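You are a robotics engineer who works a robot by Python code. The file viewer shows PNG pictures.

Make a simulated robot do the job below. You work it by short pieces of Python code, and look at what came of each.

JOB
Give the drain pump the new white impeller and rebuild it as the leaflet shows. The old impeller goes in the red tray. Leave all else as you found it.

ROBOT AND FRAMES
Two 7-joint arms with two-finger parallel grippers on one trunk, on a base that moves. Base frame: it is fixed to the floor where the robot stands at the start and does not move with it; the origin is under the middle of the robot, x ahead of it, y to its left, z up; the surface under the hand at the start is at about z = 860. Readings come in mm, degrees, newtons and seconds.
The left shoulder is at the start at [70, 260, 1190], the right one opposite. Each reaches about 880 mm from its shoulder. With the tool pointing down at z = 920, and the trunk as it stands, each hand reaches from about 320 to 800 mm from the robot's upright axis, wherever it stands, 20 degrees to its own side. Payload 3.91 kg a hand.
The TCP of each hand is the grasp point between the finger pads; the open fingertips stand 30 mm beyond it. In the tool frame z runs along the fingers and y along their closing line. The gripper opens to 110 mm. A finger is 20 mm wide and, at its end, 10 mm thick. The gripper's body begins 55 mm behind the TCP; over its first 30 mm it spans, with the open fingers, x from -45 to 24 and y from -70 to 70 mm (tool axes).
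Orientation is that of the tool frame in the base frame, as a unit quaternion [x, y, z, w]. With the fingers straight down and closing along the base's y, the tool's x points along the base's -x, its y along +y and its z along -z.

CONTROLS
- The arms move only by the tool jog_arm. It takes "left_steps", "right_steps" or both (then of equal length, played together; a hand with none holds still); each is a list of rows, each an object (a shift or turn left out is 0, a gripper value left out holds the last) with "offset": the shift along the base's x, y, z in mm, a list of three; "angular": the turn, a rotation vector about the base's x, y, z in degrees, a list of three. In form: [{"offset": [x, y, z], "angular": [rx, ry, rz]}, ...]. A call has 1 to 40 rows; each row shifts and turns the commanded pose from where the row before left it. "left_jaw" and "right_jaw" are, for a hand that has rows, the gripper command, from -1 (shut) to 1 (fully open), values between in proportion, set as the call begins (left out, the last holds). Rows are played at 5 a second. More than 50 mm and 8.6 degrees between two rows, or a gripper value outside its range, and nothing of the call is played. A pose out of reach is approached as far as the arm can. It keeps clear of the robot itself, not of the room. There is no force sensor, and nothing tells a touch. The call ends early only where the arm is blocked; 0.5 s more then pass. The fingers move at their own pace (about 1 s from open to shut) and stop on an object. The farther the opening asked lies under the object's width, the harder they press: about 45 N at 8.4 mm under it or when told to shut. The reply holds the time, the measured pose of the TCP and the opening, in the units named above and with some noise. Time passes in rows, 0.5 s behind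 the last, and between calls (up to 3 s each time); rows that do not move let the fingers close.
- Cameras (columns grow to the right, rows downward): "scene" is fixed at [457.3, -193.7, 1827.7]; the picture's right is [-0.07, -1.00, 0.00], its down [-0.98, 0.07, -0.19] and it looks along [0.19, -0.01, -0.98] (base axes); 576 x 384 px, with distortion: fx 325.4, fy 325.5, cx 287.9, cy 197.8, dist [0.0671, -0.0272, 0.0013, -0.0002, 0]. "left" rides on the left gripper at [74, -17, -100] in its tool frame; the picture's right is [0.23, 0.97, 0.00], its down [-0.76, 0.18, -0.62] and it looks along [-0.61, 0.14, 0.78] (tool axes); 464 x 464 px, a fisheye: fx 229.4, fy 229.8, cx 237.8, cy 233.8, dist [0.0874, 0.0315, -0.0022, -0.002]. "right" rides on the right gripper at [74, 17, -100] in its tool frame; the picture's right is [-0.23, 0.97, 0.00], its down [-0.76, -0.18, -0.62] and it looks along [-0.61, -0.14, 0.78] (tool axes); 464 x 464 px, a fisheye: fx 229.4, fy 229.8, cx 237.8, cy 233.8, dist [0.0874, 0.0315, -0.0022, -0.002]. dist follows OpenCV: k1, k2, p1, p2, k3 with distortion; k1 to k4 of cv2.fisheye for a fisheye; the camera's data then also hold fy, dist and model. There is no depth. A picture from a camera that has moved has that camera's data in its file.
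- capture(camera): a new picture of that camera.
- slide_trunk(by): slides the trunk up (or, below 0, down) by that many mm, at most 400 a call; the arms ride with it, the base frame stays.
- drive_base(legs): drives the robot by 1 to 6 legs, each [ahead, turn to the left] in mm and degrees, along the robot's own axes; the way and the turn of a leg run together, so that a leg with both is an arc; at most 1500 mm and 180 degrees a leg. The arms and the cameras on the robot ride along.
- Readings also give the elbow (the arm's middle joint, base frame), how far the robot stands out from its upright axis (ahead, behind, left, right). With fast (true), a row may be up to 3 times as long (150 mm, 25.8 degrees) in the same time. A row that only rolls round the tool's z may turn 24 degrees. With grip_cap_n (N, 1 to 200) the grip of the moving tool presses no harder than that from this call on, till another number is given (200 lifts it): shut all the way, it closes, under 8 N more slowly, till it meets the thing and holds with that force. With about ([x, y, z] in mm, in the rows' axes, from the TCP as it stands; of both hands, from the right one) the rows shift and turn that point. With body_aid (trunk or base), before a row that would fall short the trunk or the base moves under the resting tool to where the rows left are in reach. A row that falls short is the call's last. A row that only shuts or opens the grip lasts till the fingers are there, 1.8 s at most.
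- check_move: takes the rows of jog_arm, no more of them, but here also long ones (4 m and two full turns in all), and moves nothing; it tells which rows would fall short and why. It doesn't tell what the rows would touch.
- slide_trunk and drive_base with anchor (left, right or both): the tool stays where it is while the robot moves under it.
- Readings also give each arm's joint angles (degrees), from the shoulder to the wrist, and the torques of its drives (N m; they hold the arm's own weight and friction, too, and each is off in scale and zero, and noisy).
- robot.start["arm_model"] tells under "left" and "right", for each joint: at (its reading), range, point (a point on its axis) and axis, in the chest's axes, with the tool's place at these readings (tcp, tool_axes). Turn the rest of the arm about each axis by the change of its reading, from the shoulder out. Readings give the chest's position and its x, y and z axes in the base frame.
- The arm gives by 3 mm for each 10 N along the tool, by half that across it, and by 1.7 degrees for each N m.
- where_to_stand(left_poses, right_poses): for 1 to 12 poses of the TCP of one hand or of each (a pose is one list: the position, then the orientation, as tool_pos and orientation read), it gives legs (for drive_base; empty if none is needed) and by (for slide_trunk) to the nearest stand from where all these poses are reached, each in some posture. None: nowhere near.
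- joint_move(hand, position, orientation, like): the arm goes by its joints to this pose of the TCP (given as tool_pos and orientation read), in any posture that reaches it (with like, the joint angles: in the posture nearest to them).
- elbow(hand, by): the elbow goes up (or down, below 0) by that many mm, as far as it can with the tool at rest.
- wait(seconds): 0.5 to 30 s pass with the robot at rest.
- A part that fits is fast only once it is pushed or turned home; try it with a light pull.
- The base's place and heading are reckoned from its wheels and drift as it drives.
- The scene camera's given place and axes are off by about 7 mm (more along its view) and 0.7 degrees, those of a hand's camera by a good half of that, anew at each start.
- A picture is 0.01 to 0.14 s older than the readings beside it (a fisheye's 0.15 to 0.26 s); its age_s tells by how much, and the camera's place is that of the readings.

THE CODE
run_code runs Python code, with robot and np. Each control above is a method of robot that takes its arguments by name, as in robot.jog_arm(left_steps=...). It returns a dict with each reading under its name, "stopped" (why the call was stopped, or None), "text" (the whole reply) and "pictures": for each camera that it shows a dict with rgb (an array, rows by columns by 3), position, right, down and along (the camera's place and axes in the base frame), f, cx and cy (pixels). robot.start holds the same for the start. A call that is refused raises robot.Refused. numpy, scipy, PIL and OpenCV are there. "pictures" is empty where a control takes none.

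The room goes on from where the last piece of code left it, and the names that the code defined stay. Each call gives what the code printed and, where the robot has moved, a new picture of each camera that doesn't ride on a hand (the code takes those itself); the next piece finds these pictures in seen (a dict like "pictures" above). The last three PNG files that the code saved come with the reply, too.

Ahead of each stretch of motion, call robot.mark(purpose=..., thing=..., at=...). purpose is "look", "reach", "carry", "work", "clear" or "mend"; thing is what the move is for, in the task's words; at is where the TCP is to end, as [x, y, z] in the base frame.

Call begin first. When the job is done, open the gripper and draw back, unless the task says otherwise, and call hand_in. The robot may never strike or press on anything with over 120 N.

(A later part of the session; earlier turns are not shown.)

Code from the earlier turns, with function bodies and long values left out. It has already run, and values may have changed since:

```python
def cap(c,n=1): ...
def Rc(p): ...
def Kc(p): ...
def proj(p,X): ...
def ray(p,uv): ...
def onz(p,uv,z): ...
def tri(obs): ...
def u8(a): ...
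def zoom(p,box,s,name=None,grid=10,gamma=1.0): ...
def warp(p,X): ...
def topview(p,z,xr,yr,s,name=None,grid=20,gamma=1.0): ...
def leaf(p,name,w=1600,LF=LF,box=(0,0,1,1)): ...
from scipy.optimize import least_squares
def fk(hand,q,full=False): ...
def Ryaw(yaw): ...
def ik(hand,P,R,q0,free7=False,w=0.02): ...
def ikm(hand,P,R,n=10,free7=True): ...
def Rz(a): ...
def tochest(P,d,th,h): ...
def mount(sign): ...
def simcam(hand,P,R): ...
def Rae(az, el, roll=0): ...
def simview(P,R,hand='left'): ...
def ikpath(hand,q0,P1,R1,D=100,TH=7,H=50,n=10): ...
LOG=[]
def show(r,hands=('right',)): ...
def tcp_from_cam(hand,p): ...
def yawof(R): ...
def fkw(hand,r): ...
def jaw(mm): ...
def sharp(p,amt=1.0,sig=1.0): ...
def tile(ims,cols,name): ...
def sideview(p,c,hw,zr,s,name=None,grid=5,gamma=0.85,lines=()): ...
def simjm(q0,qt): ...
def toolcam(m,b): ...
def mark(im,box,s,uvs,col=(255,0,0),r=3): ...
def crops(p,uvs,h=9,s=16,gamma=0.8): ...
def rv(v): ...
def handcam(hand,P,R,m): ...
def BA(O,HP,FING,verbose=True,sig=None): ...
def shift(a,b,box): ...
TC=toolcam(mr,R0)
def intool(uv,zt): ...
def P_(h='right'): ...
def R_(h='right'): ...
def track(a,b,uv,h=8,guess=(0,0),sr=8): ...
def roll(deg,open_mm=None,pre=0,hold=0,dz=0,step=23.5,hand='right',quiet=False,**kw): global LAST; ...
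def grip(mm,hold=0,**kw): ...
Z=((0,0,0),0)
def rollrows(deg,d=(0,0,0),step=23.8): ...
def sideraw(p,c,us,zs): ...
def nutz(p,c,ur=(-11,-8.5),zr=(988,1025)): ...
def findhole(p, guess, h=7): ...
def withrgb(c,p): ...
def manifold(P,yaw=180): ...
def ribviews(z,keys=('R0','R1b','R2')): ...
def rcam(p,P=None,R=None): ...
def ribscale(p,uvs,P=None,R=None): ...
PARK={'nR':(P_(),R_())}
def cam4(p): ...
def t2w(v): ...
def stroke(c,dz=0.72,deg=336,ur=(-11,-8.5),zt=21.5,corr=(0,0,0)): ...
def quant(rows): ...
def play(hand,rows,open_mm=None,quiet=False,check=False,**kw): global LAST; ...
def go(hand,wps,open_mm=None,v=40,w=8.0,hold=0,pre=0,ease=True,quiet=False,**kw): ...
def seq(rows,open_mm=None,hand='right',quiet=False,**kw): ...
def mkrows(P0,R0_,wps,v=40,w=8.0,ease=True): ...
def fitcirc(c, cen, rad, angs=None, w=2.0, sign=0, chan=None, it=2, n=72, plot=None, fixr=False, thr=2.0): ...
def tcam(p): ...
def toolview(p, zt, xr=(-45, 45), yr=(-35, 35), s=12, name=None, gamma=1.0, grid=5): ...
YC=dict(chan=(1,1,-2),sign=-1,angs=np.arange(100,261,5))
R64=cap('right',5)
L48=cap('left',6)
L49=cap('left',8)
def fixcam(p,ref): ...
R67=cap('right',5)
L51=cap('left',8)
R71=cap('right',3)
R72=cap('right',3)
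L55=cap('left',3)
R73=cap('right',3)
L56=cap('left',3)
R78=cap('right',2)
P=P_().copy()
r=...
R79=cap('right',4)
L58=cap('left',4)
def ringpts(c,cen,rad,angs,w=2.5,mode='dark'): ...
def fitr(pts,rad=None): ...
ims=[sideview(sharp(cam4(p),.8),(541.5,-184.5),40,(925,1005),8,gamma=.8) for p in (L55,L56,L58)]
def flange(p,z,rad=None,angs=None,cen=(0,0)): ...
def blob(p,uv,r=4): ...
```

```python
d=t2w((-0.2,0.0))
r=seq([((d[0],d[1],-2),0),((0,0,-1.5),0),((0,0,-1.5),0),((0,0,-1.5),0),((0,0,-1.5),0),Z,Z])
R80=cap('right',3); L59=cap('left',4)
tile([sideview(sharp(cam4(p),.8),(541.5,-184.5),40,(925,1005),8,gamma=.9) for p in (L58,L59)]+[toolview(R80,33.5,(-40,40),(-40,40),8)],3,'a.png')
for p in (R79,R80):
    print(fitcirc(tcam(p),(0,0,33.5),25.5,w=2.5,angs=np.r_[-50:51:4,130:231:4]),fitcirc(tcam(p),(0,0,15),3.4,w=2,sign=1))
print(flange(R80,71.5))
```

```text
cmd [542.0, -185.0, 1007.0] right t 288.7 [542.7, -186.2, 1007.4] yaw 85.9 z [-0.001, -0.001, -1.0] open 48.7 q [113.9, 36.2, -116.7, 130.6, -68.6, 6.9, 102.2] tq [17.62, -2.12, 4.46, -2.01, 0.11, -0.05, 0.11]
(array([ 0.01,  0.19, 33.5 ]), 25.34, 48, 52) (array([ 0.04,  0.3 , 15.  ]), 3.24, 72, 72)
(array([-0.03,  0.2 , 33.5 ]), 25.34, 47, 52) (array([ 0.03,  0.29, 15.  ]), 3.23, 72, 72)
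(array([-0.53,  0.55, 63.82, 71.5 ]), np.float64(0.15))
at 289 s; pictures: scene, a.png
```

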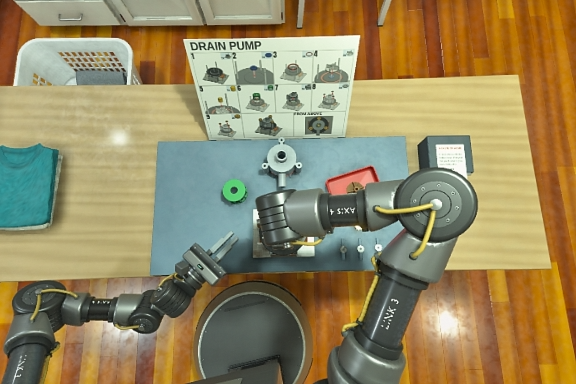

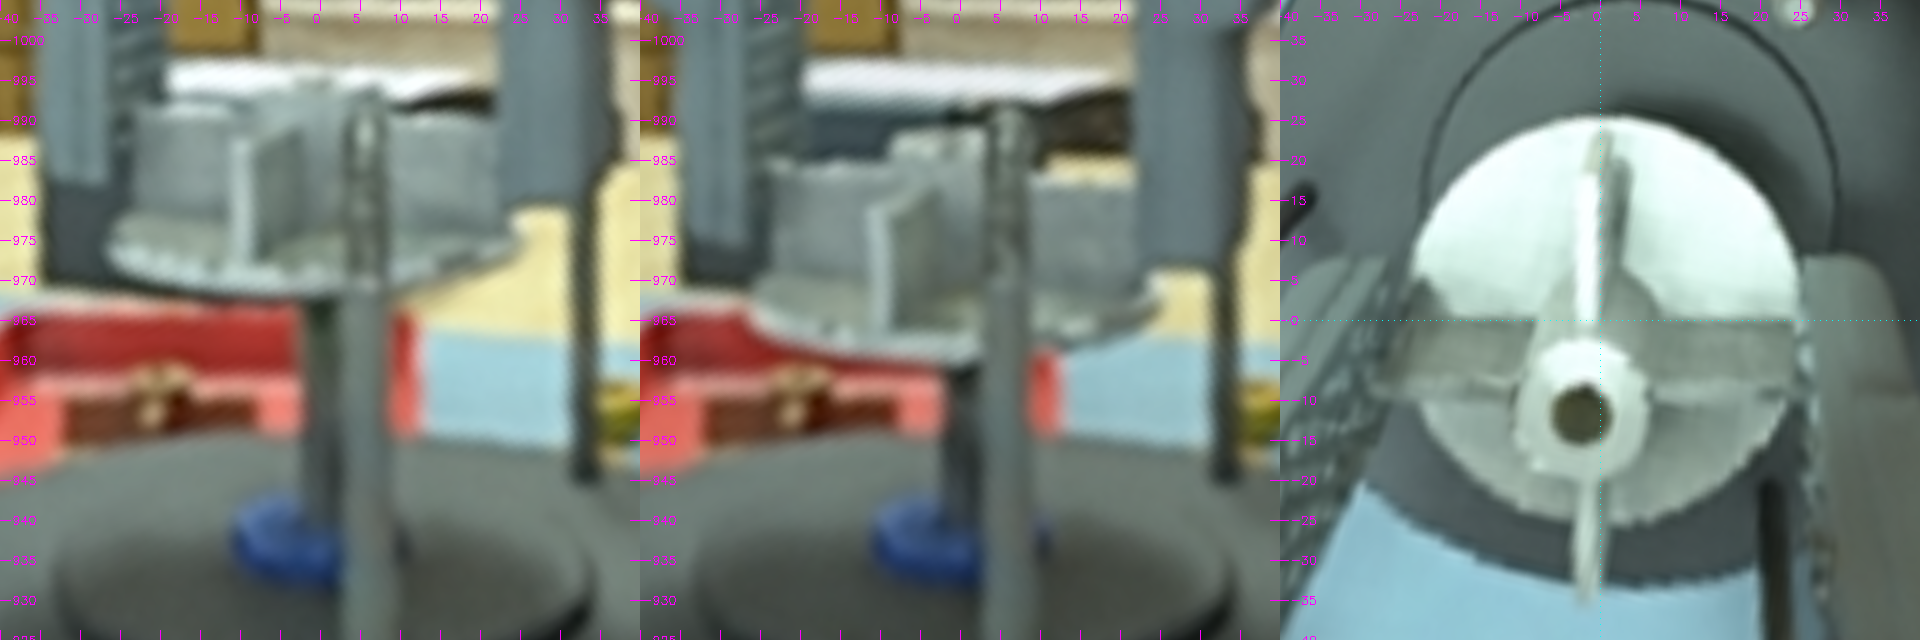

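```python
r=seq([((0,0,-4),0),((0,0,-6),0),((0,0,-6),0),((0,0,-6),0),((0,0,-4),0),((0,0,-2),0),((0,0,-1.2),0),Z,Z])
R81=cap('right',3); L60=cap('left',4)
tile([sideview(sharp(cam4(p),.8),(541.5,-184.5),40,(915,995),8,gamma=.9,lines=(960.5,)) for p in (L55,L60)]+[toolview(R81,15,(-40,40),(-40,40),8)],3,'a.png')
for p in (R80,R81):
    print(fitcirc(tcam(p),(0,0,33.5),25.5,w=2.5,angs=np.r_[-50:51:4,130:231:4]))
print(flange(R81,42.3),flange(R72,42))
```

```text
cmd [542.0, -185.0, 977.8] right t 290.6 [541.2, -185.3, 981.9] yaw 85.9 z [0.001, -0.001, -1.0] open 48.7 q [110.0, 35.7, -117.6, 129.9, -67.9, 2.6, 101.7] tq [16.77, -2.0, 3.98, -1.03, 0.37, 0.08, 0.06]
(array([-0.03,  0.2 , 33.5 ]), 25.34, 47, 52)
(array([-0.07,  0.09, 33.5 ]), 25.3, 49, 52)
(array([ 1.14,  0.31, 62.48, 42.3 ]), np.float64(0.15)) (array([ 0.48, -0.22, 63.2 , 42.  ]), np.float64(0.21))
at 291 s; pictures: scene, a.png
```

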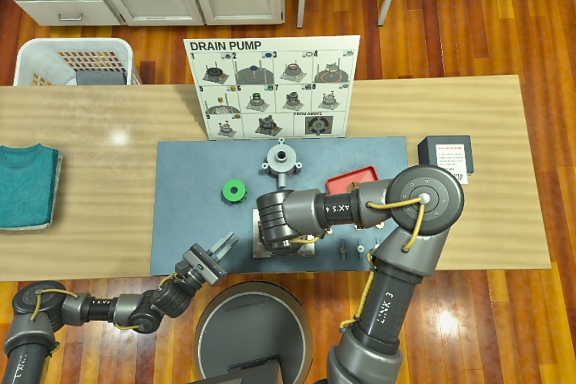

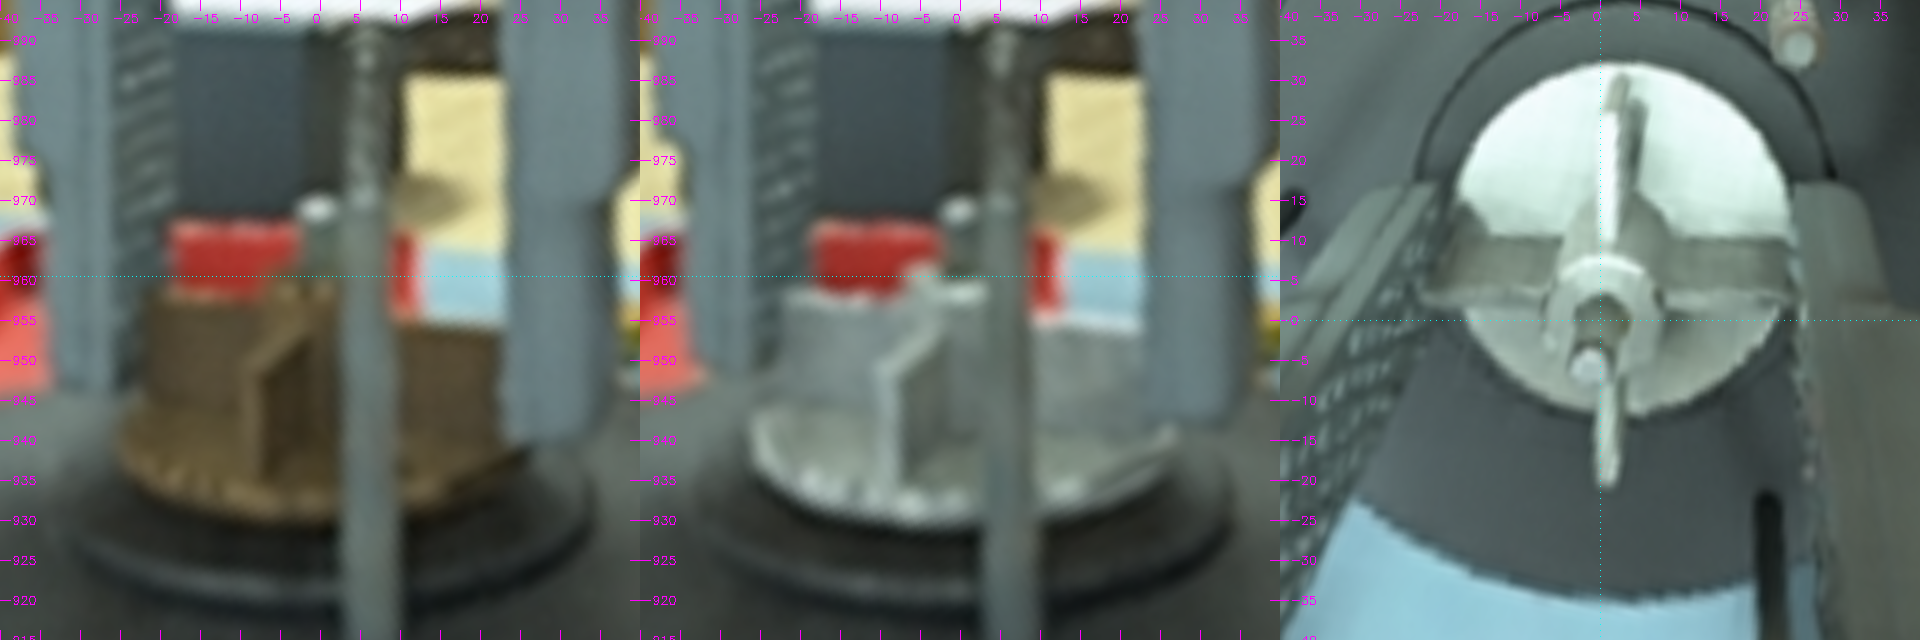

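```python
robot.mark(purpose='clear',thing='new white impeller',at=[542,-185,1005])
r=seq([((0,0,1.2),0),Z,((0,0,4),0),((0,0,10),0),((0,0,14),0)],open_mm=58,quiet=True)
Pc,Rc=PARK['cap']
robot.mark(purpose='reach',thing='yellow cap',at=[float(x) for x in Pc])
r=go('right',[((542,-187,1045),Ryaw(88),25),((540,-225,1060),Ryaw(92),35),((537,-290,1045),Ryaw(97),40),((Pc[0],Pc[1]+2,990),Rc,40),((Pc[0],Pc[1],935),Rc,30),((Pc[0],Pc[1],920),Rc,15)],open_mm=28,hold=2)
R82=cap('right',3); L61=cap('left',3)
dz=920-Pc[2]
print(YC, fitcirc(tcam(R82),(0,0,15.8+dz),7.7,w=3,fixr=True,**YC))
tile([toolview(R82,15.8+dz,(-25,25),(-25,25),12),sideview(sharp(cam4(L61),.8),(541.5,-184.5),40,(915,995),8,gamma=.9,lines=(960.5,))],2,'a.png')
```

```text
cmd [535.0, -318.0, 920.0] right t 294.6 [535.3, -318.9, 922.0] yaw 99.7 z [0.001, 0.002, -1.0] open 28.0 q [106.6, 57.1, -126.7, 126.9, -66.3, -6.0, 62.9] tq [14.36, -2.85, 4.42, -0.45, 0.27, -0.14, 0.04]
Traceback (most recent call last):
  File "code101", line 8, in <module>
    print(YC, fitcirc(tcam(R82),(0,0,15.8+dz),7.7,w=3,fixr=True,**YC))
              ~~~~~~~^^^^^^^^^^^^^^^^^^^^^^^^^^^^^^^^^^^^^^^^^^^^^^^^
  File "code63", line 8, in fitcirc
    v=warp(c,Xs);
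  File "code2", line 65, in warp
    uv=proj(p,X).astype(np.float32)
       ~~~~^^^^^
  File "code2", line 17, in proj
    Y=(X.reshape(-1,3)-p['position'])@Rc(p).T
                                      ~~^^^
TypeError: 'numpy.ndarray' object is not callable
at 295 s; pictures: scene
```

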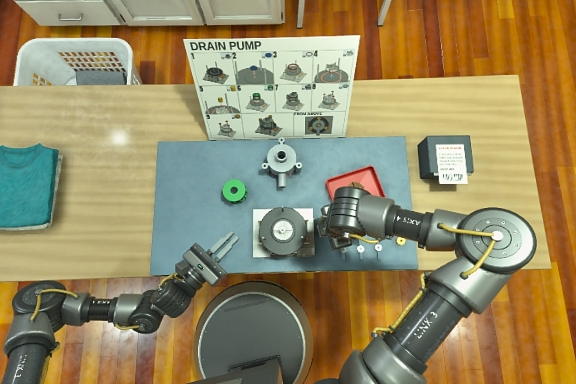

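```python
def Rc(p): return np.array([p['right'],p['down'],p['along']],float)
print(flange(R72,42))
print(YC, fitcirc(tcam(R82),(0,0,15.8+dz),7.7,w=3,fixr=True,**YC))
tile([toolview(R82,15.8+dz,(-25,25),(-25,25),12),sideview(sharp(cam4(L61),.8),(541.5,-184.5),40,(915,995),8,gamma=.9,lines=(960.5,))],2,'a.png')
```

```text
(array([ 0.48, -0.22, 63.2 , 42.  ]), np.float64(0.21))
{'chan': (1, 1, -2), 'sign': -1, 'angs': array([100, 105, 110, 115, 120, 125, 130, 135, 140, 145, 150, 155, 160, 165, 170, 175, 180, 185, 190, 195, 200, 205, 210, 215, 220, 225, 230, 235, 240, 245,
       250, 255, 260])} (array([ 1.27,  1.43, 34.2 ]), 7.7, 21, 33)
at 295 s; pictures: a.png
```

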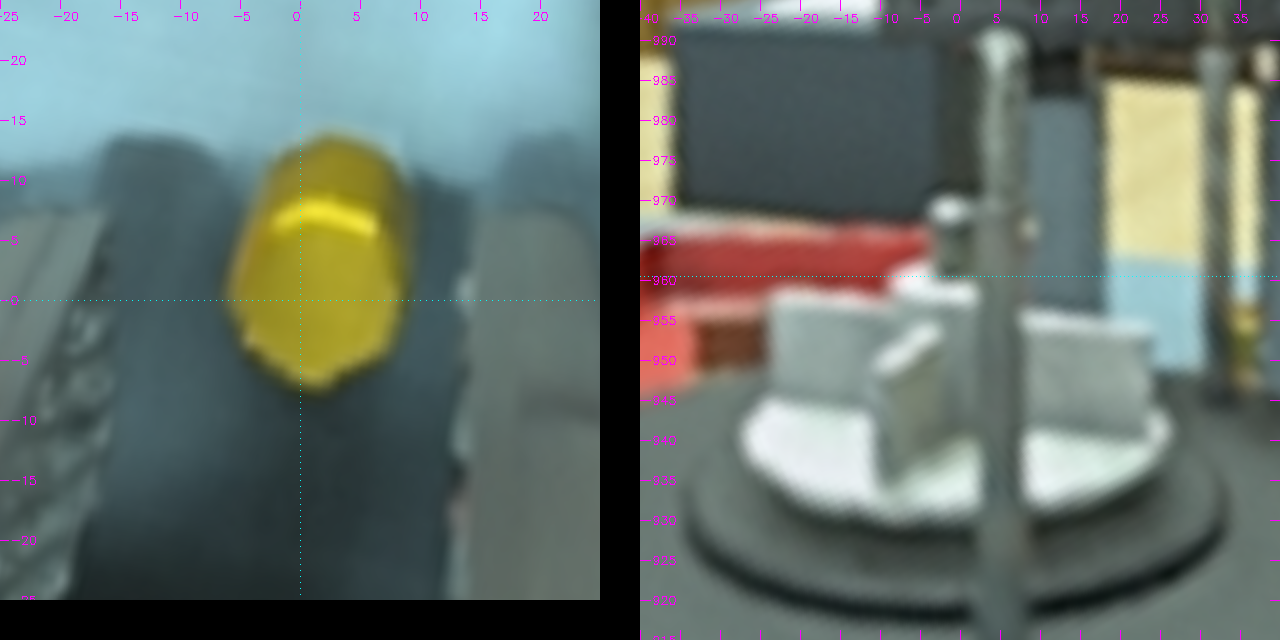

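```python
d=t2w((0.3,1.1))
r=seq([((d[0]/2,d[1]/2,-6),0),((d[0]/2,d[1]/2,-7),0),((0,0,-3.6),0),((0,0,-1.8),0),Z],open_mm=26,quiet=True)
R83=cap('right',2)
print(fitcirc(tcam(R83),(0,0,15.8),7.7,w=3,fixr=True,**YC))
r=seq([Z,Z],open_mm=0,grip_cap_n=200)
R84=cap('right',3)
for p in (R64,R67,R84): print(fitcirc(tcam(p),(0,0,15.8),7.7,w=3,fixr=True,**YC))
tile([toolview(p,15.8,(-20,25),(-20,20),12) for p in (R64,R67,R83,R84)],4,'a.png')
tile([sideview(sharp(cam4(p),.8),(541.5,-184.5),25,(945,1000),12,gamma=.9,lines=(960.5,976)) for p in (L48,L51)],2,'b.png')
```

```text
(array([ 2.29,  1.78, 15.8 ]), 7.7, 20, 33)
cmd [534.0, -318.5, 901.6] right t 296.5 [532.9, -318.8, 901.4] yaw 99.7 z [-0.002, 0.004, -1.0] open 14.1 q [101.9, 57.4, -123.8, 125.5, -66.7, -8.0, 61.8] tq [14.9, -2.28, 4.35, -0.22, 0.18, -0.06, 0.06]
(array([ 0.77, -0.24, 15.8 ]), 7.7, 14, 33)
(array([ 1.08,  0.33, 15.8 ]), 7.7, 16, 33)
(array([ 1.91,  0.59, 15.8 ]), 7.7, 18, 33)
at 297 s; pictures: scene, a.png, b.png
```

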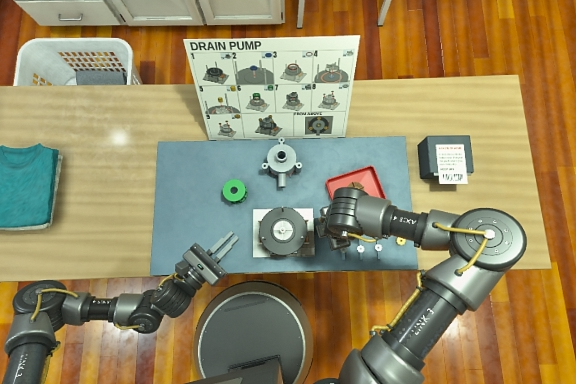

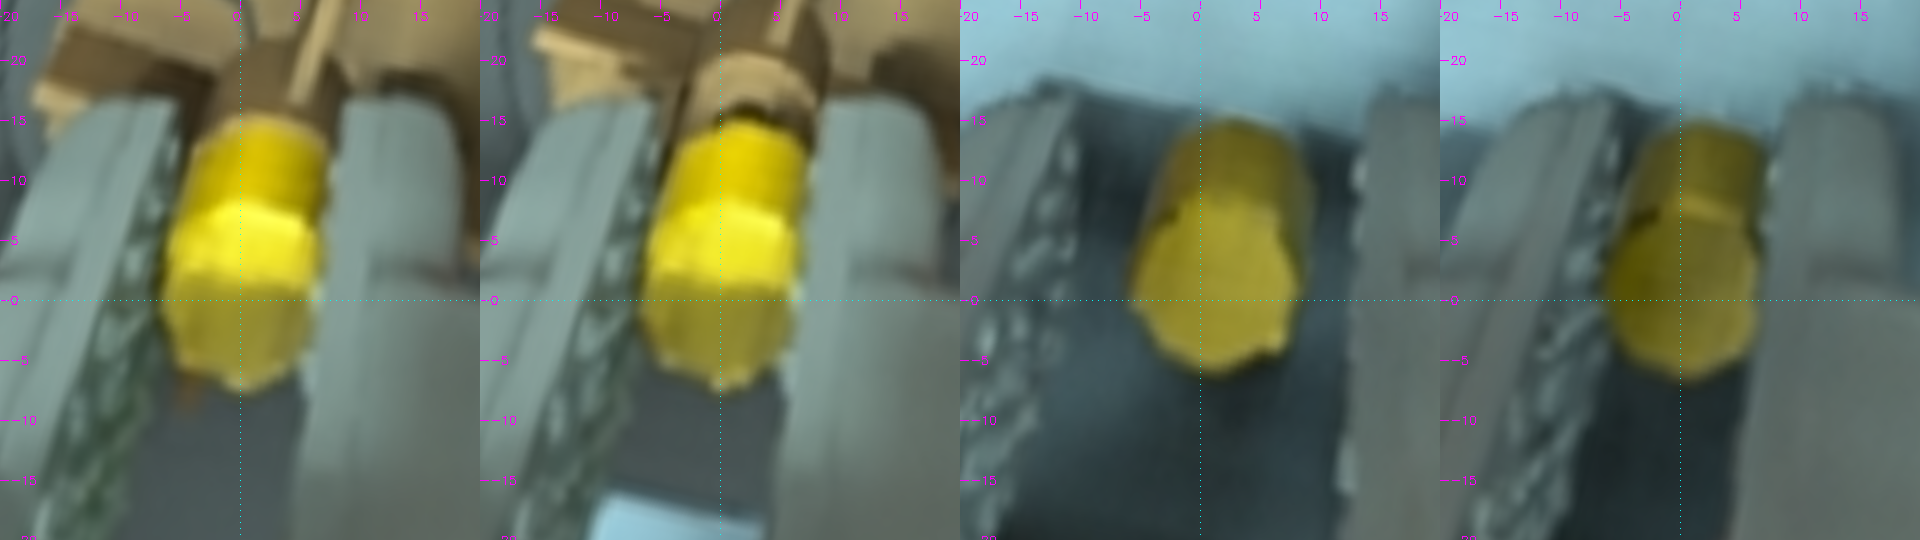

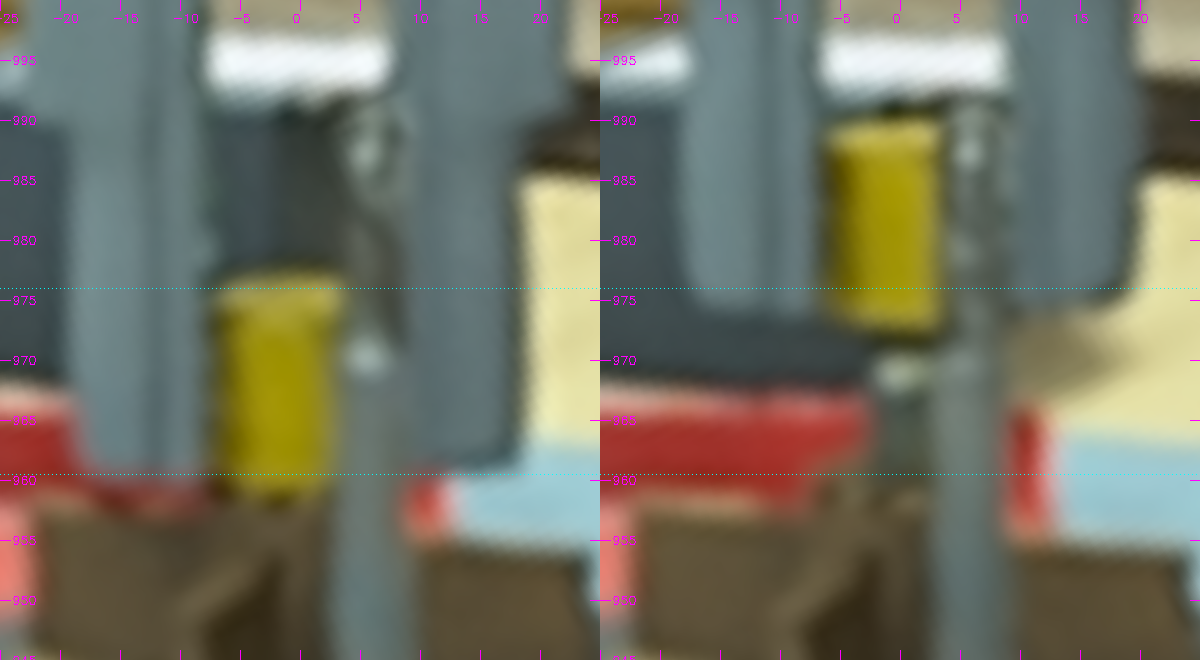

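```python
robot.mark(purpose='carry',thing='yellow cap onto the shaft',at=[542.3,-184.8,995])
P=P_().copy(); Ry=Ryaw(105.8)
r=go('right',[((P[0],P[1],930),R_(),15),((535,-316,1000),Ryaw(101),40),((537,-285,1050),Ryaw(102),40),((540,-225,1062),Ryaw(104),35),((542.1,-187,1050),Ry,25),((542.2,-184.7,1030),Ry,15),((542.2,-184.7,1009),Ry,10)],hold=3)
R85=cap('right',4); L62=cap('left',4)
for p in (R67,R85): print(fitcirc(tcam(p),(0,0,15.8),7.7,w=3,fixr=True,**YC),flange(p,73.5,angs=np.r_[-110:111:2.]))
tile([toolview(p,32.3,(-22,25),(-20,20),12) for p in (R67,R85)]+[sideview(sharp(cam4(p),.8),(541.5,-184.5),20,(950,997),12,gamma=.9,lines=(960.5,976)) for p in (L51,L62)],4,'a.png')
tile([zoom(p,(130,70,350,290),4) for p in (R67,R85)],2,'b.png')
```

```text
cmd [542.2, -184.7, 1009.0] right t 299.8 [542.9, -184.9, 1010.0] yaw 105.5 z [0.0, -0.0, -1.0] open 14.1 q [114.3, 36.1, -116.5, 130.7, -68.7, 7.3, 82.7] tq [18.0, -1.5, 4.82, -1.49, 0.17, 0.0, 0.1]
(array([ 1.08,  0.33, 15.8 ]), 7.7, 16, 33) (array([-0.89, -1.57, 64.16, 73.5 ]), np.float64(0.14))
(array([ 1.52,  0.55, 15.8 ]), 7.7, 17, 33) (array([-0.46,  0.23, 63.81, 73.5 ]), np.float64(0.16))
at 300 s; pictures: scene, a.png, b.png
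```

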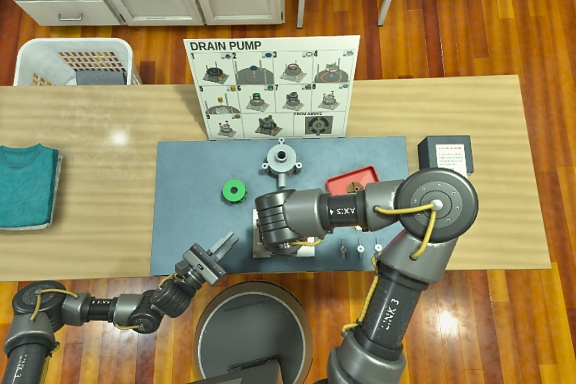

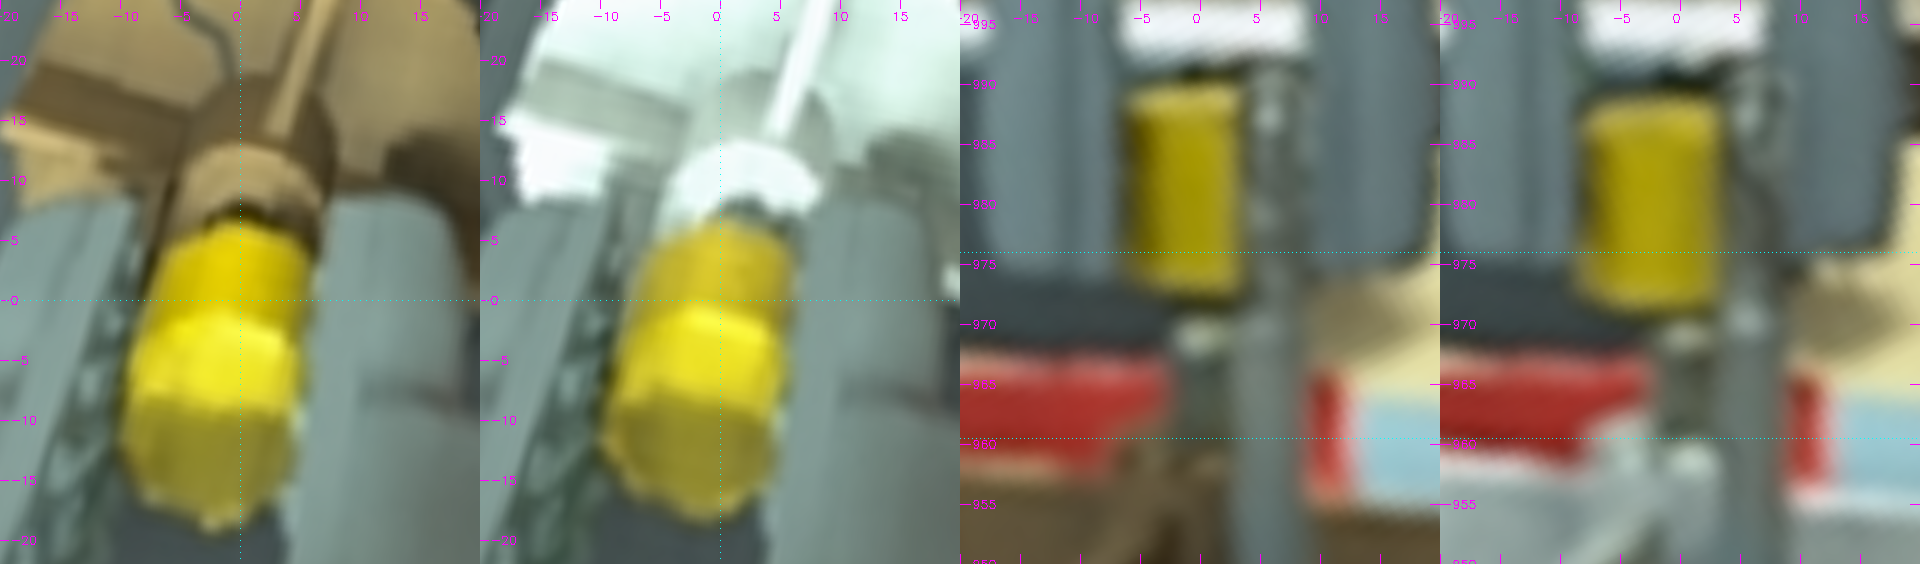

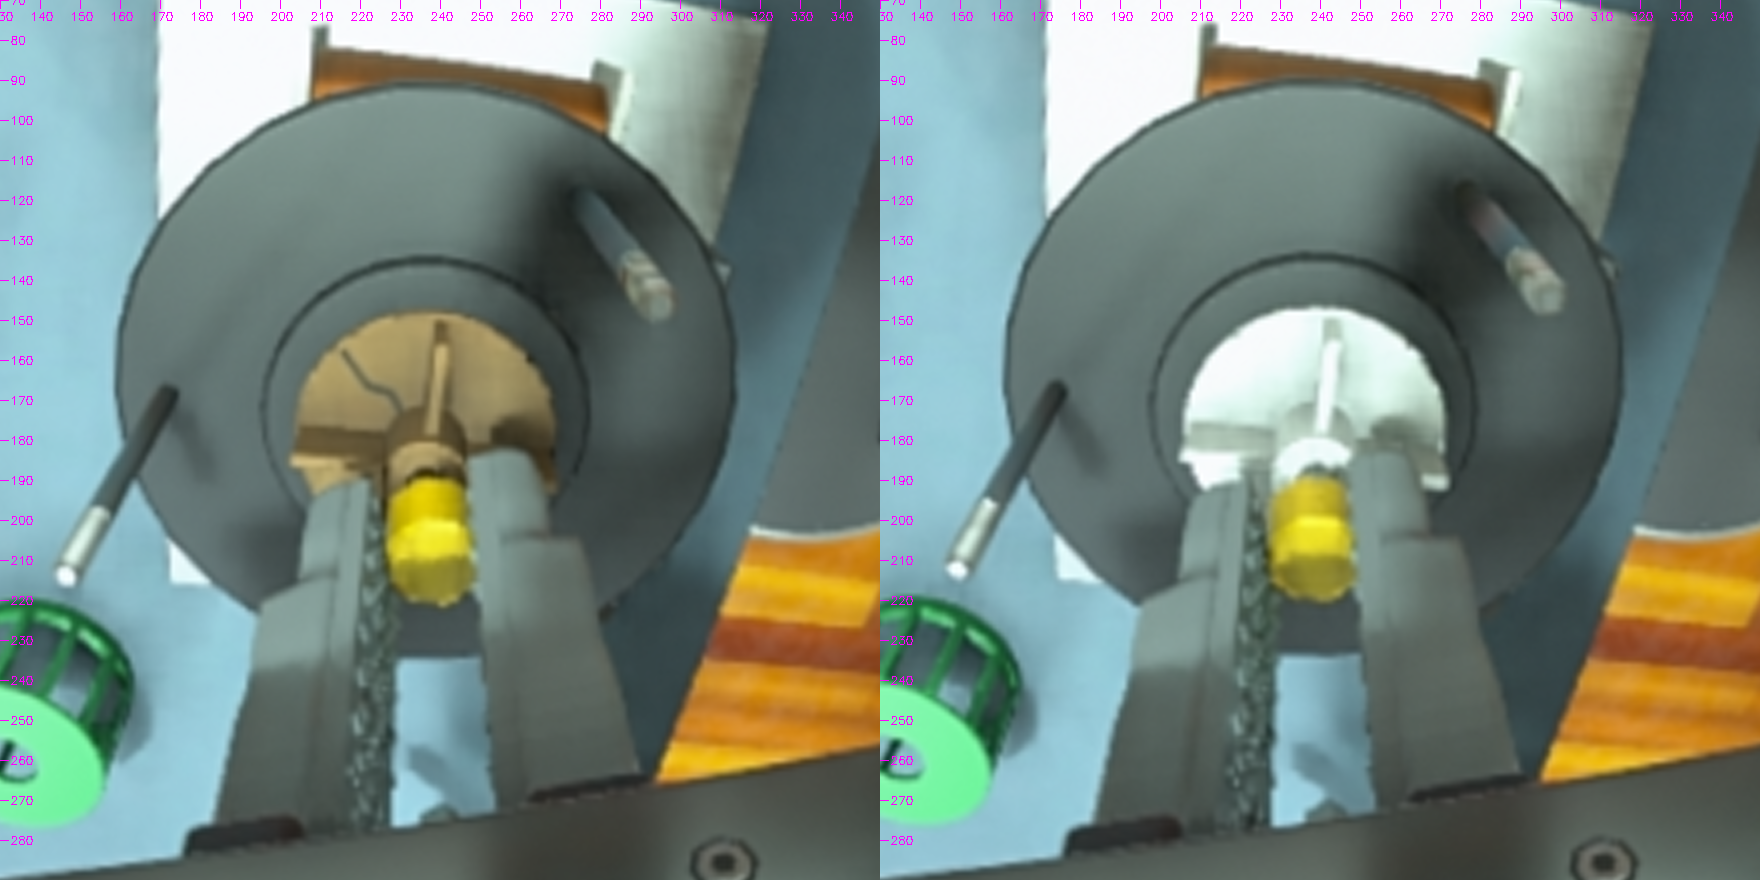

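```python
A=np.r_[-110:111:2.,172:190:1.]
for nm,p,z in (('R72',R72,44),('R73',R73,60),('R80',R80,73),('R81',R81,47)): print(nm,flange(p,z,rad=64.7))
for nm,p,z in (('R64',R64,61),('R67',R67,75),('R85',R85,75)): print(nm,flange(p,z,rad=64.7,angs=A))
# front bottom arc of the cap
for nm,p,zb in (('R64',R64,32.2),('R67',R67,32.2),('R85',R85,34.0)):
    print(nm,'bottom',fitcirc(tcam(p),(0,0,zb),7.5,angs=np.arange(-60,61,4.),w=2.5,fixr=True,chan=(1,1,-2),sign=-1))
for nm,p,zb in (('R64',R64,17.1),('R67',R67,17.1),('R85',R85,18.9)):
    print(nm,'top',fitcirc(tcam(p),(0,0,zb),7.3,w=3,fixr=True,**YC))
def prof(p,z0,z1,hw=22,chan=(1,1,-2)):
    c=cam4(p); cc=(541.5,-184.5); d=np.array(cc)-c['position'][:2]; d/=np.linalg.norm(d); e=np.array([d[1],-d[0]])
    us=np.arange(-hw,hw,0.1); zs=np.arange(z0,z1,0.5); U,ZZ=np.meshgrid(us,zs)
    return us,(warp(c,np.stack([cc[0]+U*e[0],cc[1]+U*e[1],ZZ],-1))@np.array(chan,float)).mean(0)
def edge(us,v,u0,u1,sg):
    from scipy.ndimage import gaussian_filter1d
    g=sg*gaussian_filter1d(v,4,order=1); m=(us>u0)&(us<u1); return round(float(us[m][g[m].argmax()]),2)
for nm,p,z0,z1 in (('L48',L48,963,973),('L51',L51,976,986),('L62',L62,976,986)):
    us,v=prof(p,z0,z1); us,v2=prof(p,z0+3,z1,chan=(1,1,1)); us,v3=prof(p,952,958,chan=(1,1,1))
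    print(nm,'cap left',edge(us,v,-10,-4,1),'finger R outer',edge(us,v2,15,21.5,1),p['sh'])
```

```text
R72 (array([-1.22, -0.61, 63.97, 45.34]), np.float64(0.2))
R73 (array([-1.49, -0.01, 64.01, 60.52]), np.float64(0.2))
R80 (array([-1.55,  0.32, 63.62, 73.86]), np.float64(0.19))
R81 (array([-1.46, -0.27, 64.  , 47.36]), np.float64(0.15))
R64 (array([-0.93, -0.44, 64.  , 61.94]), np.float64(0.19))
R67 (array([-1.45, -1.73, 62.47, 75.22]), np.float64(0.2))
R85 (array([-1.45,  0.01, 64.  , 76.07]), np.float64(0.16))
R64 bottom (array([-1.46, -0.4 , 32.2 ]), 7.5, 29, 31)
R67 bottom (array([-1.35, -0.28, 32.2 ]), 7.5, 28, 31)
R85 bottom (array([-2.13, -0.29, 34.  ]), 7.5, 25, 31)
R64 top (array([-0.55,  0.11, 17.1 ]), 7.3, 18, 33)
R67 top (array([-0.43,  0.09, 17.1 ]), 7.3, 22, 33)
R85 top (array([-1.25, -0.14, 18.9 ]), 7.3, 23, 33)
L48 cap left -6.4 finger R outer 19.1 [-0.76 -0.01]
L51 cap left -5.4 finger R outer 20.3 [-1.06 -0.05]
L62 cap left -7.4 finger R outer 18.5 [-0.86  0.1 ]
at 300 s; pictures: none, as the robot has not moved
```

```python
d=t2w((0.15,0.55))
r=seq([((d[0],d[1],-1.5),0),((0,0,-1.5),0),((0,0,-1.5),0),((0,0,-1.5),0),((0,0,-1.5),0),Z,Z])
R86=cap('right',3); L63=cap('left',4)
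print(flange(R86,68,rad=64.7,angs=A),fitcirc(tcam(R86),(0,0,18.9),7.3,w=3,fixr=True,**YC))
tile([toolview(p,32.3,(-22,25),(-20,20),12) for p in (R85,R86)]+[sideview(sharp(cam4(p),.8),(541.5,-184.5),20,(950,997),12,gamma=.9,lines=(960.5,976)) for p in (L62,L63)],4,'a.png')
```

```text
cmd [541.7, -185.0, 1001.5] right t 301.3 [542.2, -185.0, 1004.1] yaw 105.5 z [0.0, -0.0, -1.0] open 14.1 q [113.2, 36.0, -116.8, 130.5, -68.5, 6.2, 82.6] tq [17.15, -1.44, 4.33, -1.83, 0.2, -0.12, 0.05]
(array([-1.53, -0.34, 63.82, 69.09]), np.float64(0.2)) (array([-1.14, -0.12, 18.9 ]), 7.3, 23, 33)
at 301 s; pictures: scene, a.png
```

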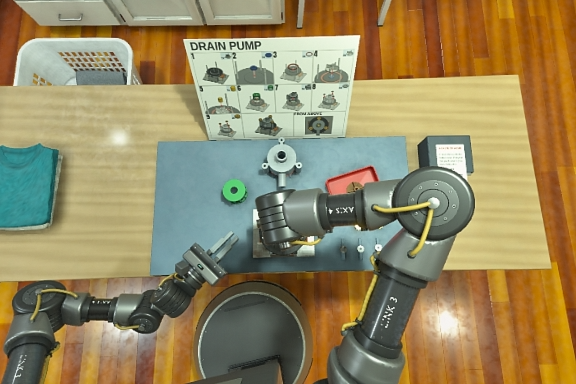

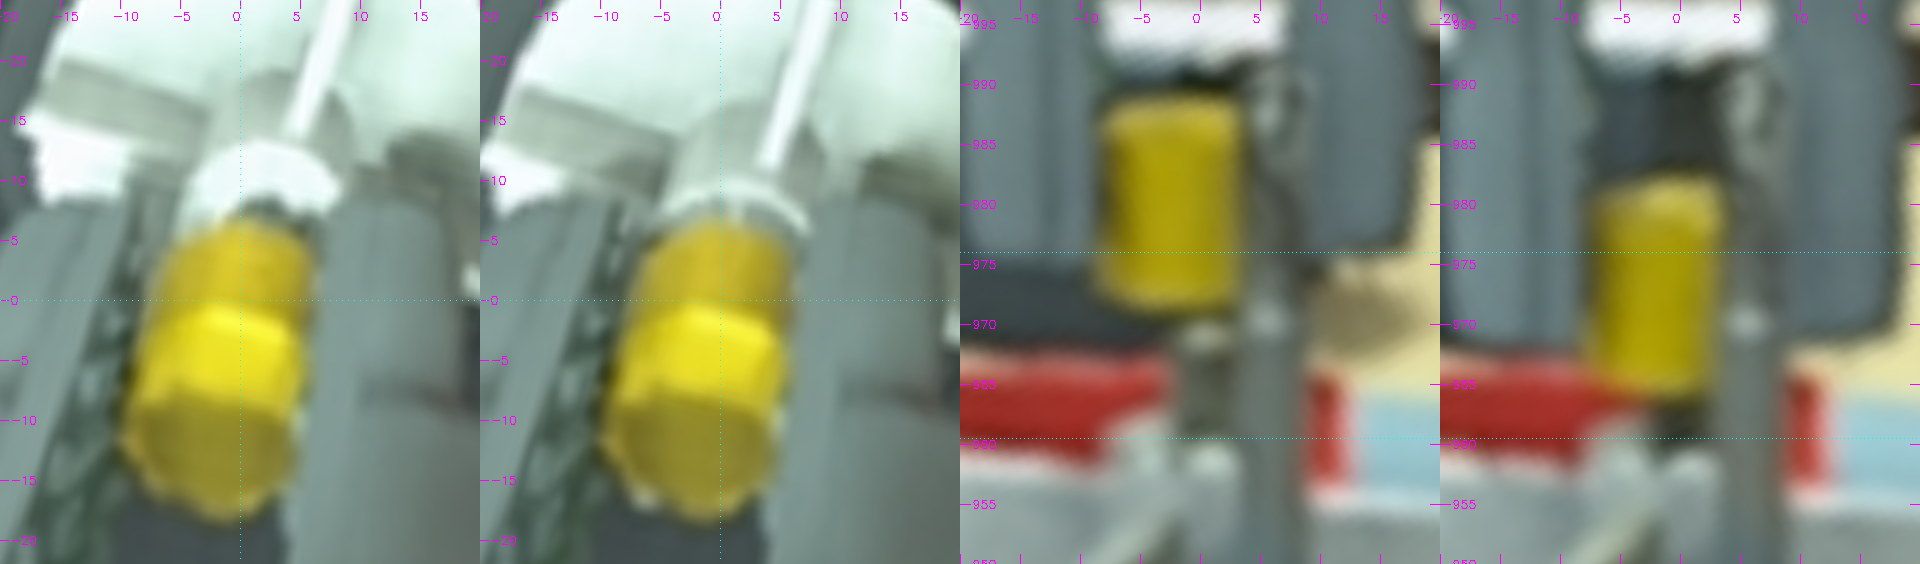

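```python
robot.mark(purpose='work',thing='yellow cap pressed home',at=[541.7,-185.0,995.5])
r=seq([((0,0,-2),0),((0,0,-2),0),((0,0,-2),0),((0,0,-2),0),((0,0,-2),0),((0,0,-1.5),0),Z,Z])
R87=cap('right',3); L64=cap('left',4)
print(flange(R87,63,rad=64.7,angs=A),fitcirc(tcam(R87),(0,0,18.9),7.3,w=3,fixr=True,**YC))
tile([toolview(p,32.3,(-22,25),(-20,20),12) for p in (R64,R87)]+[sideview(sharp(cam4(p),.8),(541.5,-184.5),20,(950,997),12,gamma=.9,lines=(958.5,977.3)) for p in (L48,L64)],4,'a.png')
```

```text
cmd [541.7, -185.0, 990.0] right t 303.0 [541.9, -185.8, 996.6] yaw 105.5 z [0.003, -0.002, -1.0] open 14.1 q [112.2, 35.9, -117.0, 130.1, -68.4, 5.1, 82.1] tq [13.03, -2.26, 2.33, -1.36, 0.82, -0.16, 0.09]
(array([-1.82,  0.17, 64.  , 63.53]), np.float64(0.17)) (array([-1.1 , -0.15, 18.9 ]), 7.3, 22, 33)
at 303 s; pictures: scene, a.png
```

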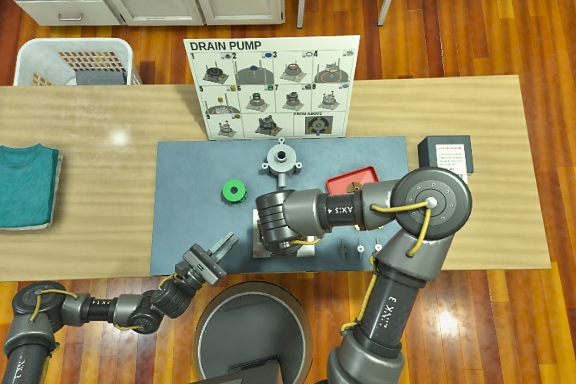

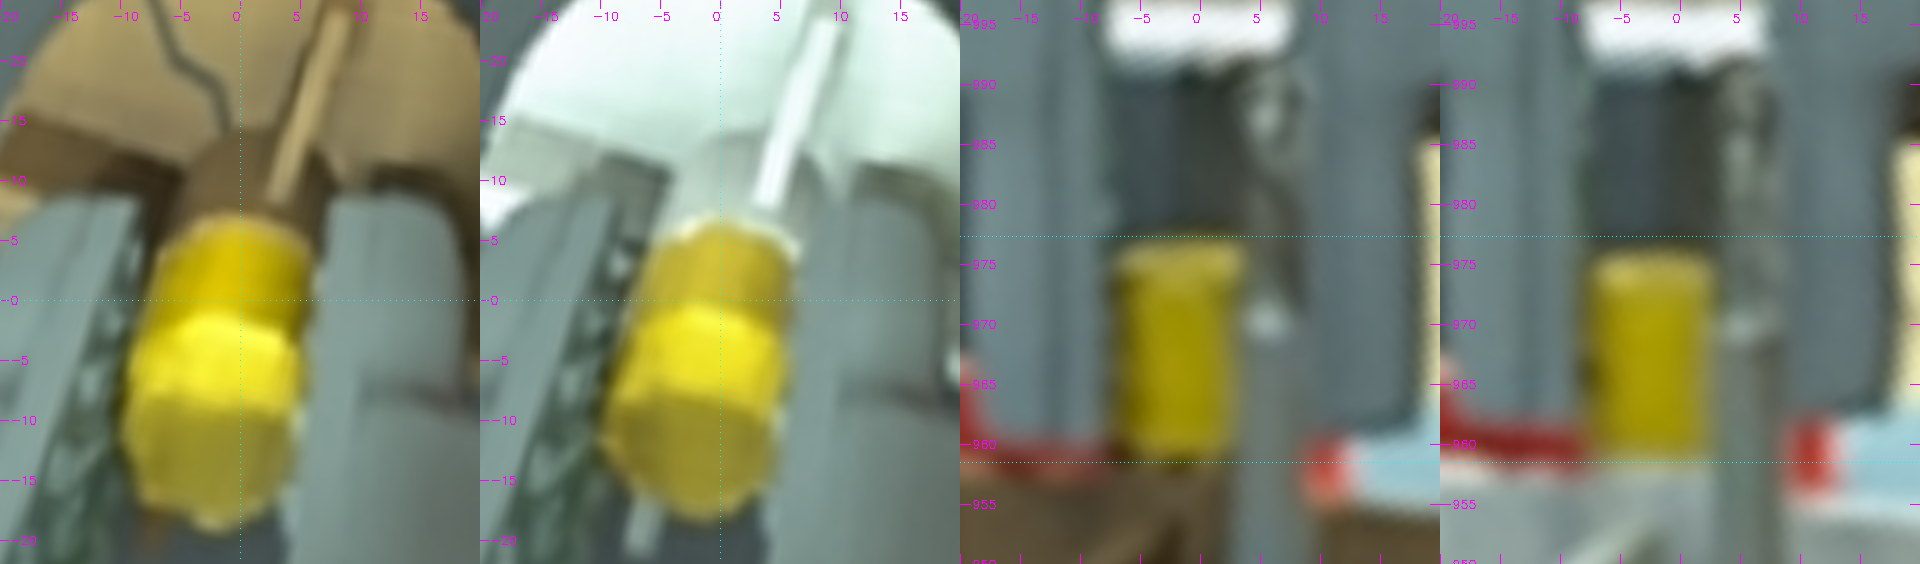

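```python
for i,(h,(P,R),r) in enumerate(LOG):
    if h=='right' and abs(P[0]-542.4)<0.3 and abs(P[1]+185.1)<0.3 and 985<P[2]<1020:
        print(i,P,r.get('time',r.get('t')),r['right_tool_pos'],r['right_opening'],r['right_joint torques'][:3])
ps=[globals()[f'L{k}'] for k in (47,48,49,50,51)]
tile([sideview(sharp(cam4(p),.8),(541.5,-184.5),16,(950,997),12,gamma=.9,lines=(958.5,977.3)) for p in ps],5,'a.png')
for k in (63,64,65,66,67): print(k,flange(globals()[f'R{k}'],62 if k<67 else 75,rad=64.7,angs=A))
```

```text
97 [ 542.4 -185.1  995. ] 256.2 [542.2, -186.1, 995.3] 26.3 [18.04, -1.55, 4.69]
98 [ 542.4 -185.1  995. ] 257.2 [542.4, -185.4, 995.2] 14.7 [17.55, -1.38, 4.58]
99 [ 542.4 -185.1  997.6] 258.1 [542.5, -185.4, 995.4] 14.7 [19.67, -1.71, 5.55]
100 [ 542.4 -185.1 1000. ] 259.0 [541.8, -184.5, 1000.7] 14.7 [17.42, -2.21, 4.55]
101 [ 542.4 -185.1 1009. ] 260.0 [542.0, -185.7, 1010.1] 14.7 [17.91, -2.57, 4.67]
107 [ 542.2 -185.2  993.5] 271.5 [541.7, -186.5, 994.3] 49.1 [18.25, -2.12, 4.43]
63 (array([-0.45, -0.22, 64.  , 61.65]), np.float64(0.16))
64 (array([-0.93, -0.43, 64.  , 62.01]), np.float64(0.17))
65 (array([-0.93, -0.42, 64.  , 62.08]), np.float64(0.17))
66 (array([-0.83, -0.32, 64.  , 66.97]), np.float64(0.16))
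67 (array([-1.45, -1.73, 62.47, 75.22]), np.float64(0.2))
at 303 s; pictures: a.png
```

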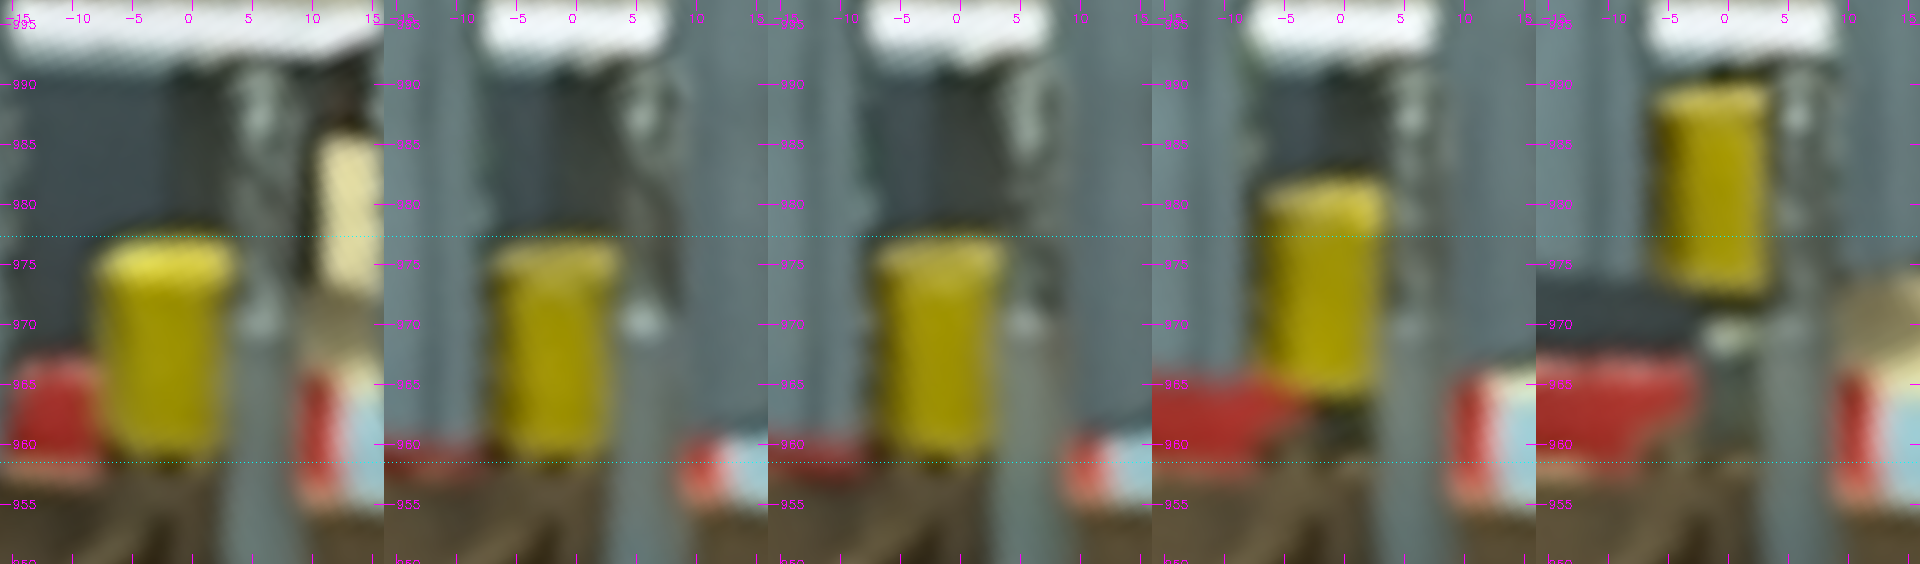

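```python
robot.mark(purpose='work',thing='yellow cap, light pull to try it',at=[541.7,-185.0,997])
r=seq([((0,0,3),0),((0,0,3),0),((0,0,2),0),((0,0,1.5),0),Z,Z])
R88=cap('right',3); L65=cap('left',4)
print(flange(R88,64,rad=64.7,angs=A),fitcirc(tcam(R88),(0,0,18.9),7.3,w=3,fixr=True,**YC))
tile([sideview(sharp(cam4(p),.8),(541.5,-184.5),20,(950,997),12,gamma=.9,lines=(958.5,977.3)) for p in (L49,L64,L65)],3,'a.png')
```

```text
cmd [541.7, -185.0, 999.5] right t 304.3 [542.7, -186.4, 1001.0] yaw 105.5 z [0.003, -0.002, -1.0] open 14.1 q [112.8, 36.1, -116.6, 130.7, -68.7, 5.7, 82.7] tq [17.36, -2.04, 4.46, -0.89, 0.19, 0.25, 0.1]
(array([-1.71, -0.79, 63.35, 65.86]), np.float64(0.18)) (array([-1.07, -0.18, 18.9 ]), 7.3, 22, 33)
at 304 s; pictures: scene, a.png
```

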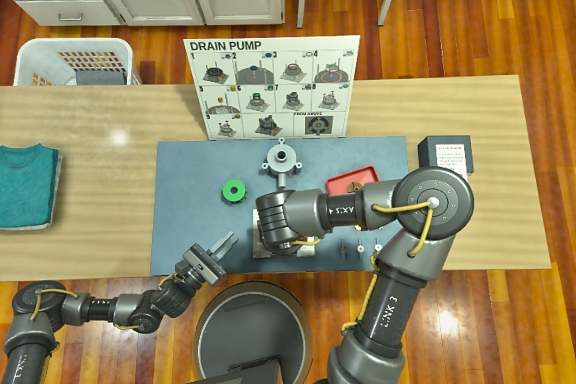

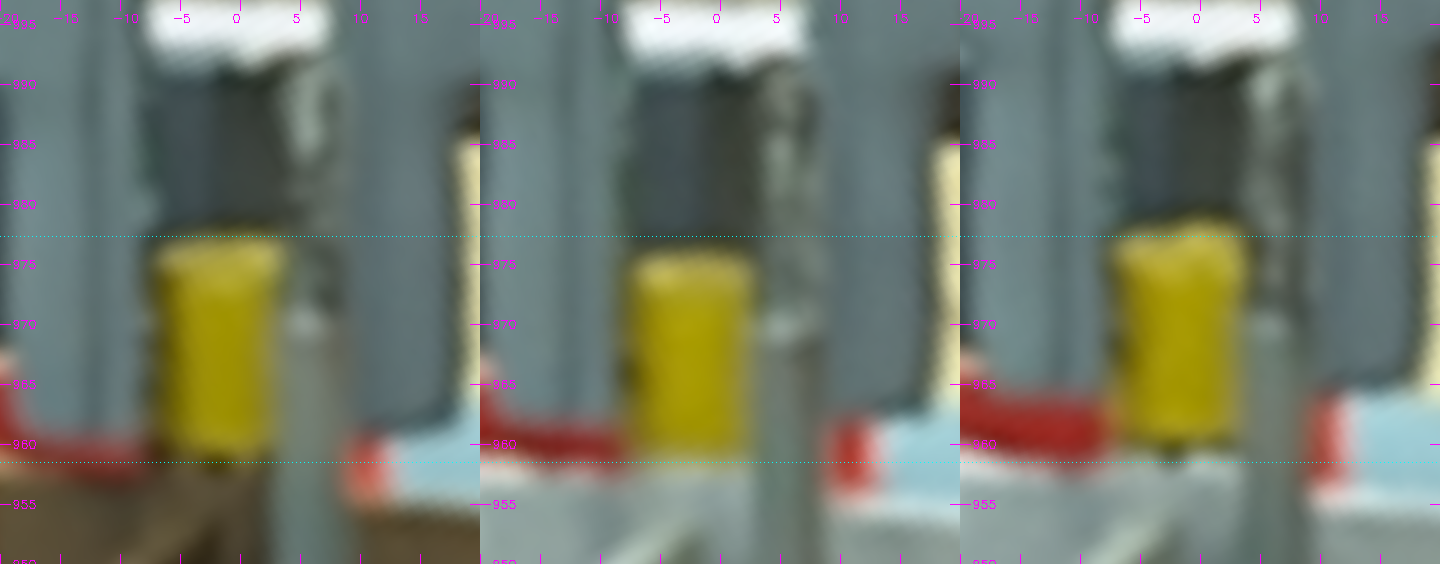

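```python
S=cap('scene',8)
names=[k for k,v in globals().items() if isinstance(v,dict) and 'rgb' in v]
print(names)
a=zoom(S,(180,35,365,142),10,'a.png',grid=0)
```

```text
['p', 'S0', 'L0', 'R0', 'R1', 'L1', 'L2', 'L2s', 'L3', 'L3s', 'R1b', 'R2', 'L4', 'R2b', 'L4b', 'R3', 'L5', 'R4', 'L6', 'R5', 'L7', 'R6', 'L8', 'R7', 'L9', 'R8', 'L10', 'R9', 'L11', 'R10', 'L12', 'R11', 'L13', 'R12', 'L14', 'R13', 'L15', 'SC', 'R14', 'L16', 'c14', 'R15', 'c15', 'R16', 'R17', 'R18', 'R19', 'L17', 'Ra', 'LREF', 'R20', 'L18', 'R21', 'L19', 'R22', 'R23', 'R24', 'L20', 'R25', 'L21', 'R26', 'L22', 'R27', 'R28', 'L23', 'R29', 'L24', 'R30', 'L25', 'R31', 'L26', 'R32', 'R33', 'R34', 'R35', 'L27', 'R36', 'L28', 'R37', 'L29', 'R38', 'R39', 'R40', 'R41', 'L30', 'R42', 'L31', 'R43', 'L32', 'R44', 'L33', 'R45', 'R46', 'L34', 'R47', 'R48', 'L35', 'R49', 'L36', 'R50', 'L37', 'R51', 'L38', 'R52', 'L39', 'S1', 'R53', 'L40', 'L41', 'L42', 'R54', 'R55', 'R56', 'L43', 'R57', 'R58', 'L44', 'R59', 'L45', 'R60', 'L46', 'S2', 'R61', 'R62', 'L47', 'R63', 'R64', 'L48', 'R65', 'L49', 'R66', 'L50', 'R67', 'L51', 'R68', 'L52', 'S3', 'R69', 'R70', 'L53', 'S', 'R71', 'L54', 'R72', 'L55', 'R73', 'L56', 'R74', 'L57', 'R75', 'S5', 'R76', 'R77', 'R78', 'R79', 'L58', 'R80', 'L59', 'R81', 'L60', 'R82', 'L61', 'R83', 'R84', 'R85', 'L62', 'R86', 'L63', 'R87', 'L64', 'R88', 'L65']
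at 304 s; pictures: a.png
```

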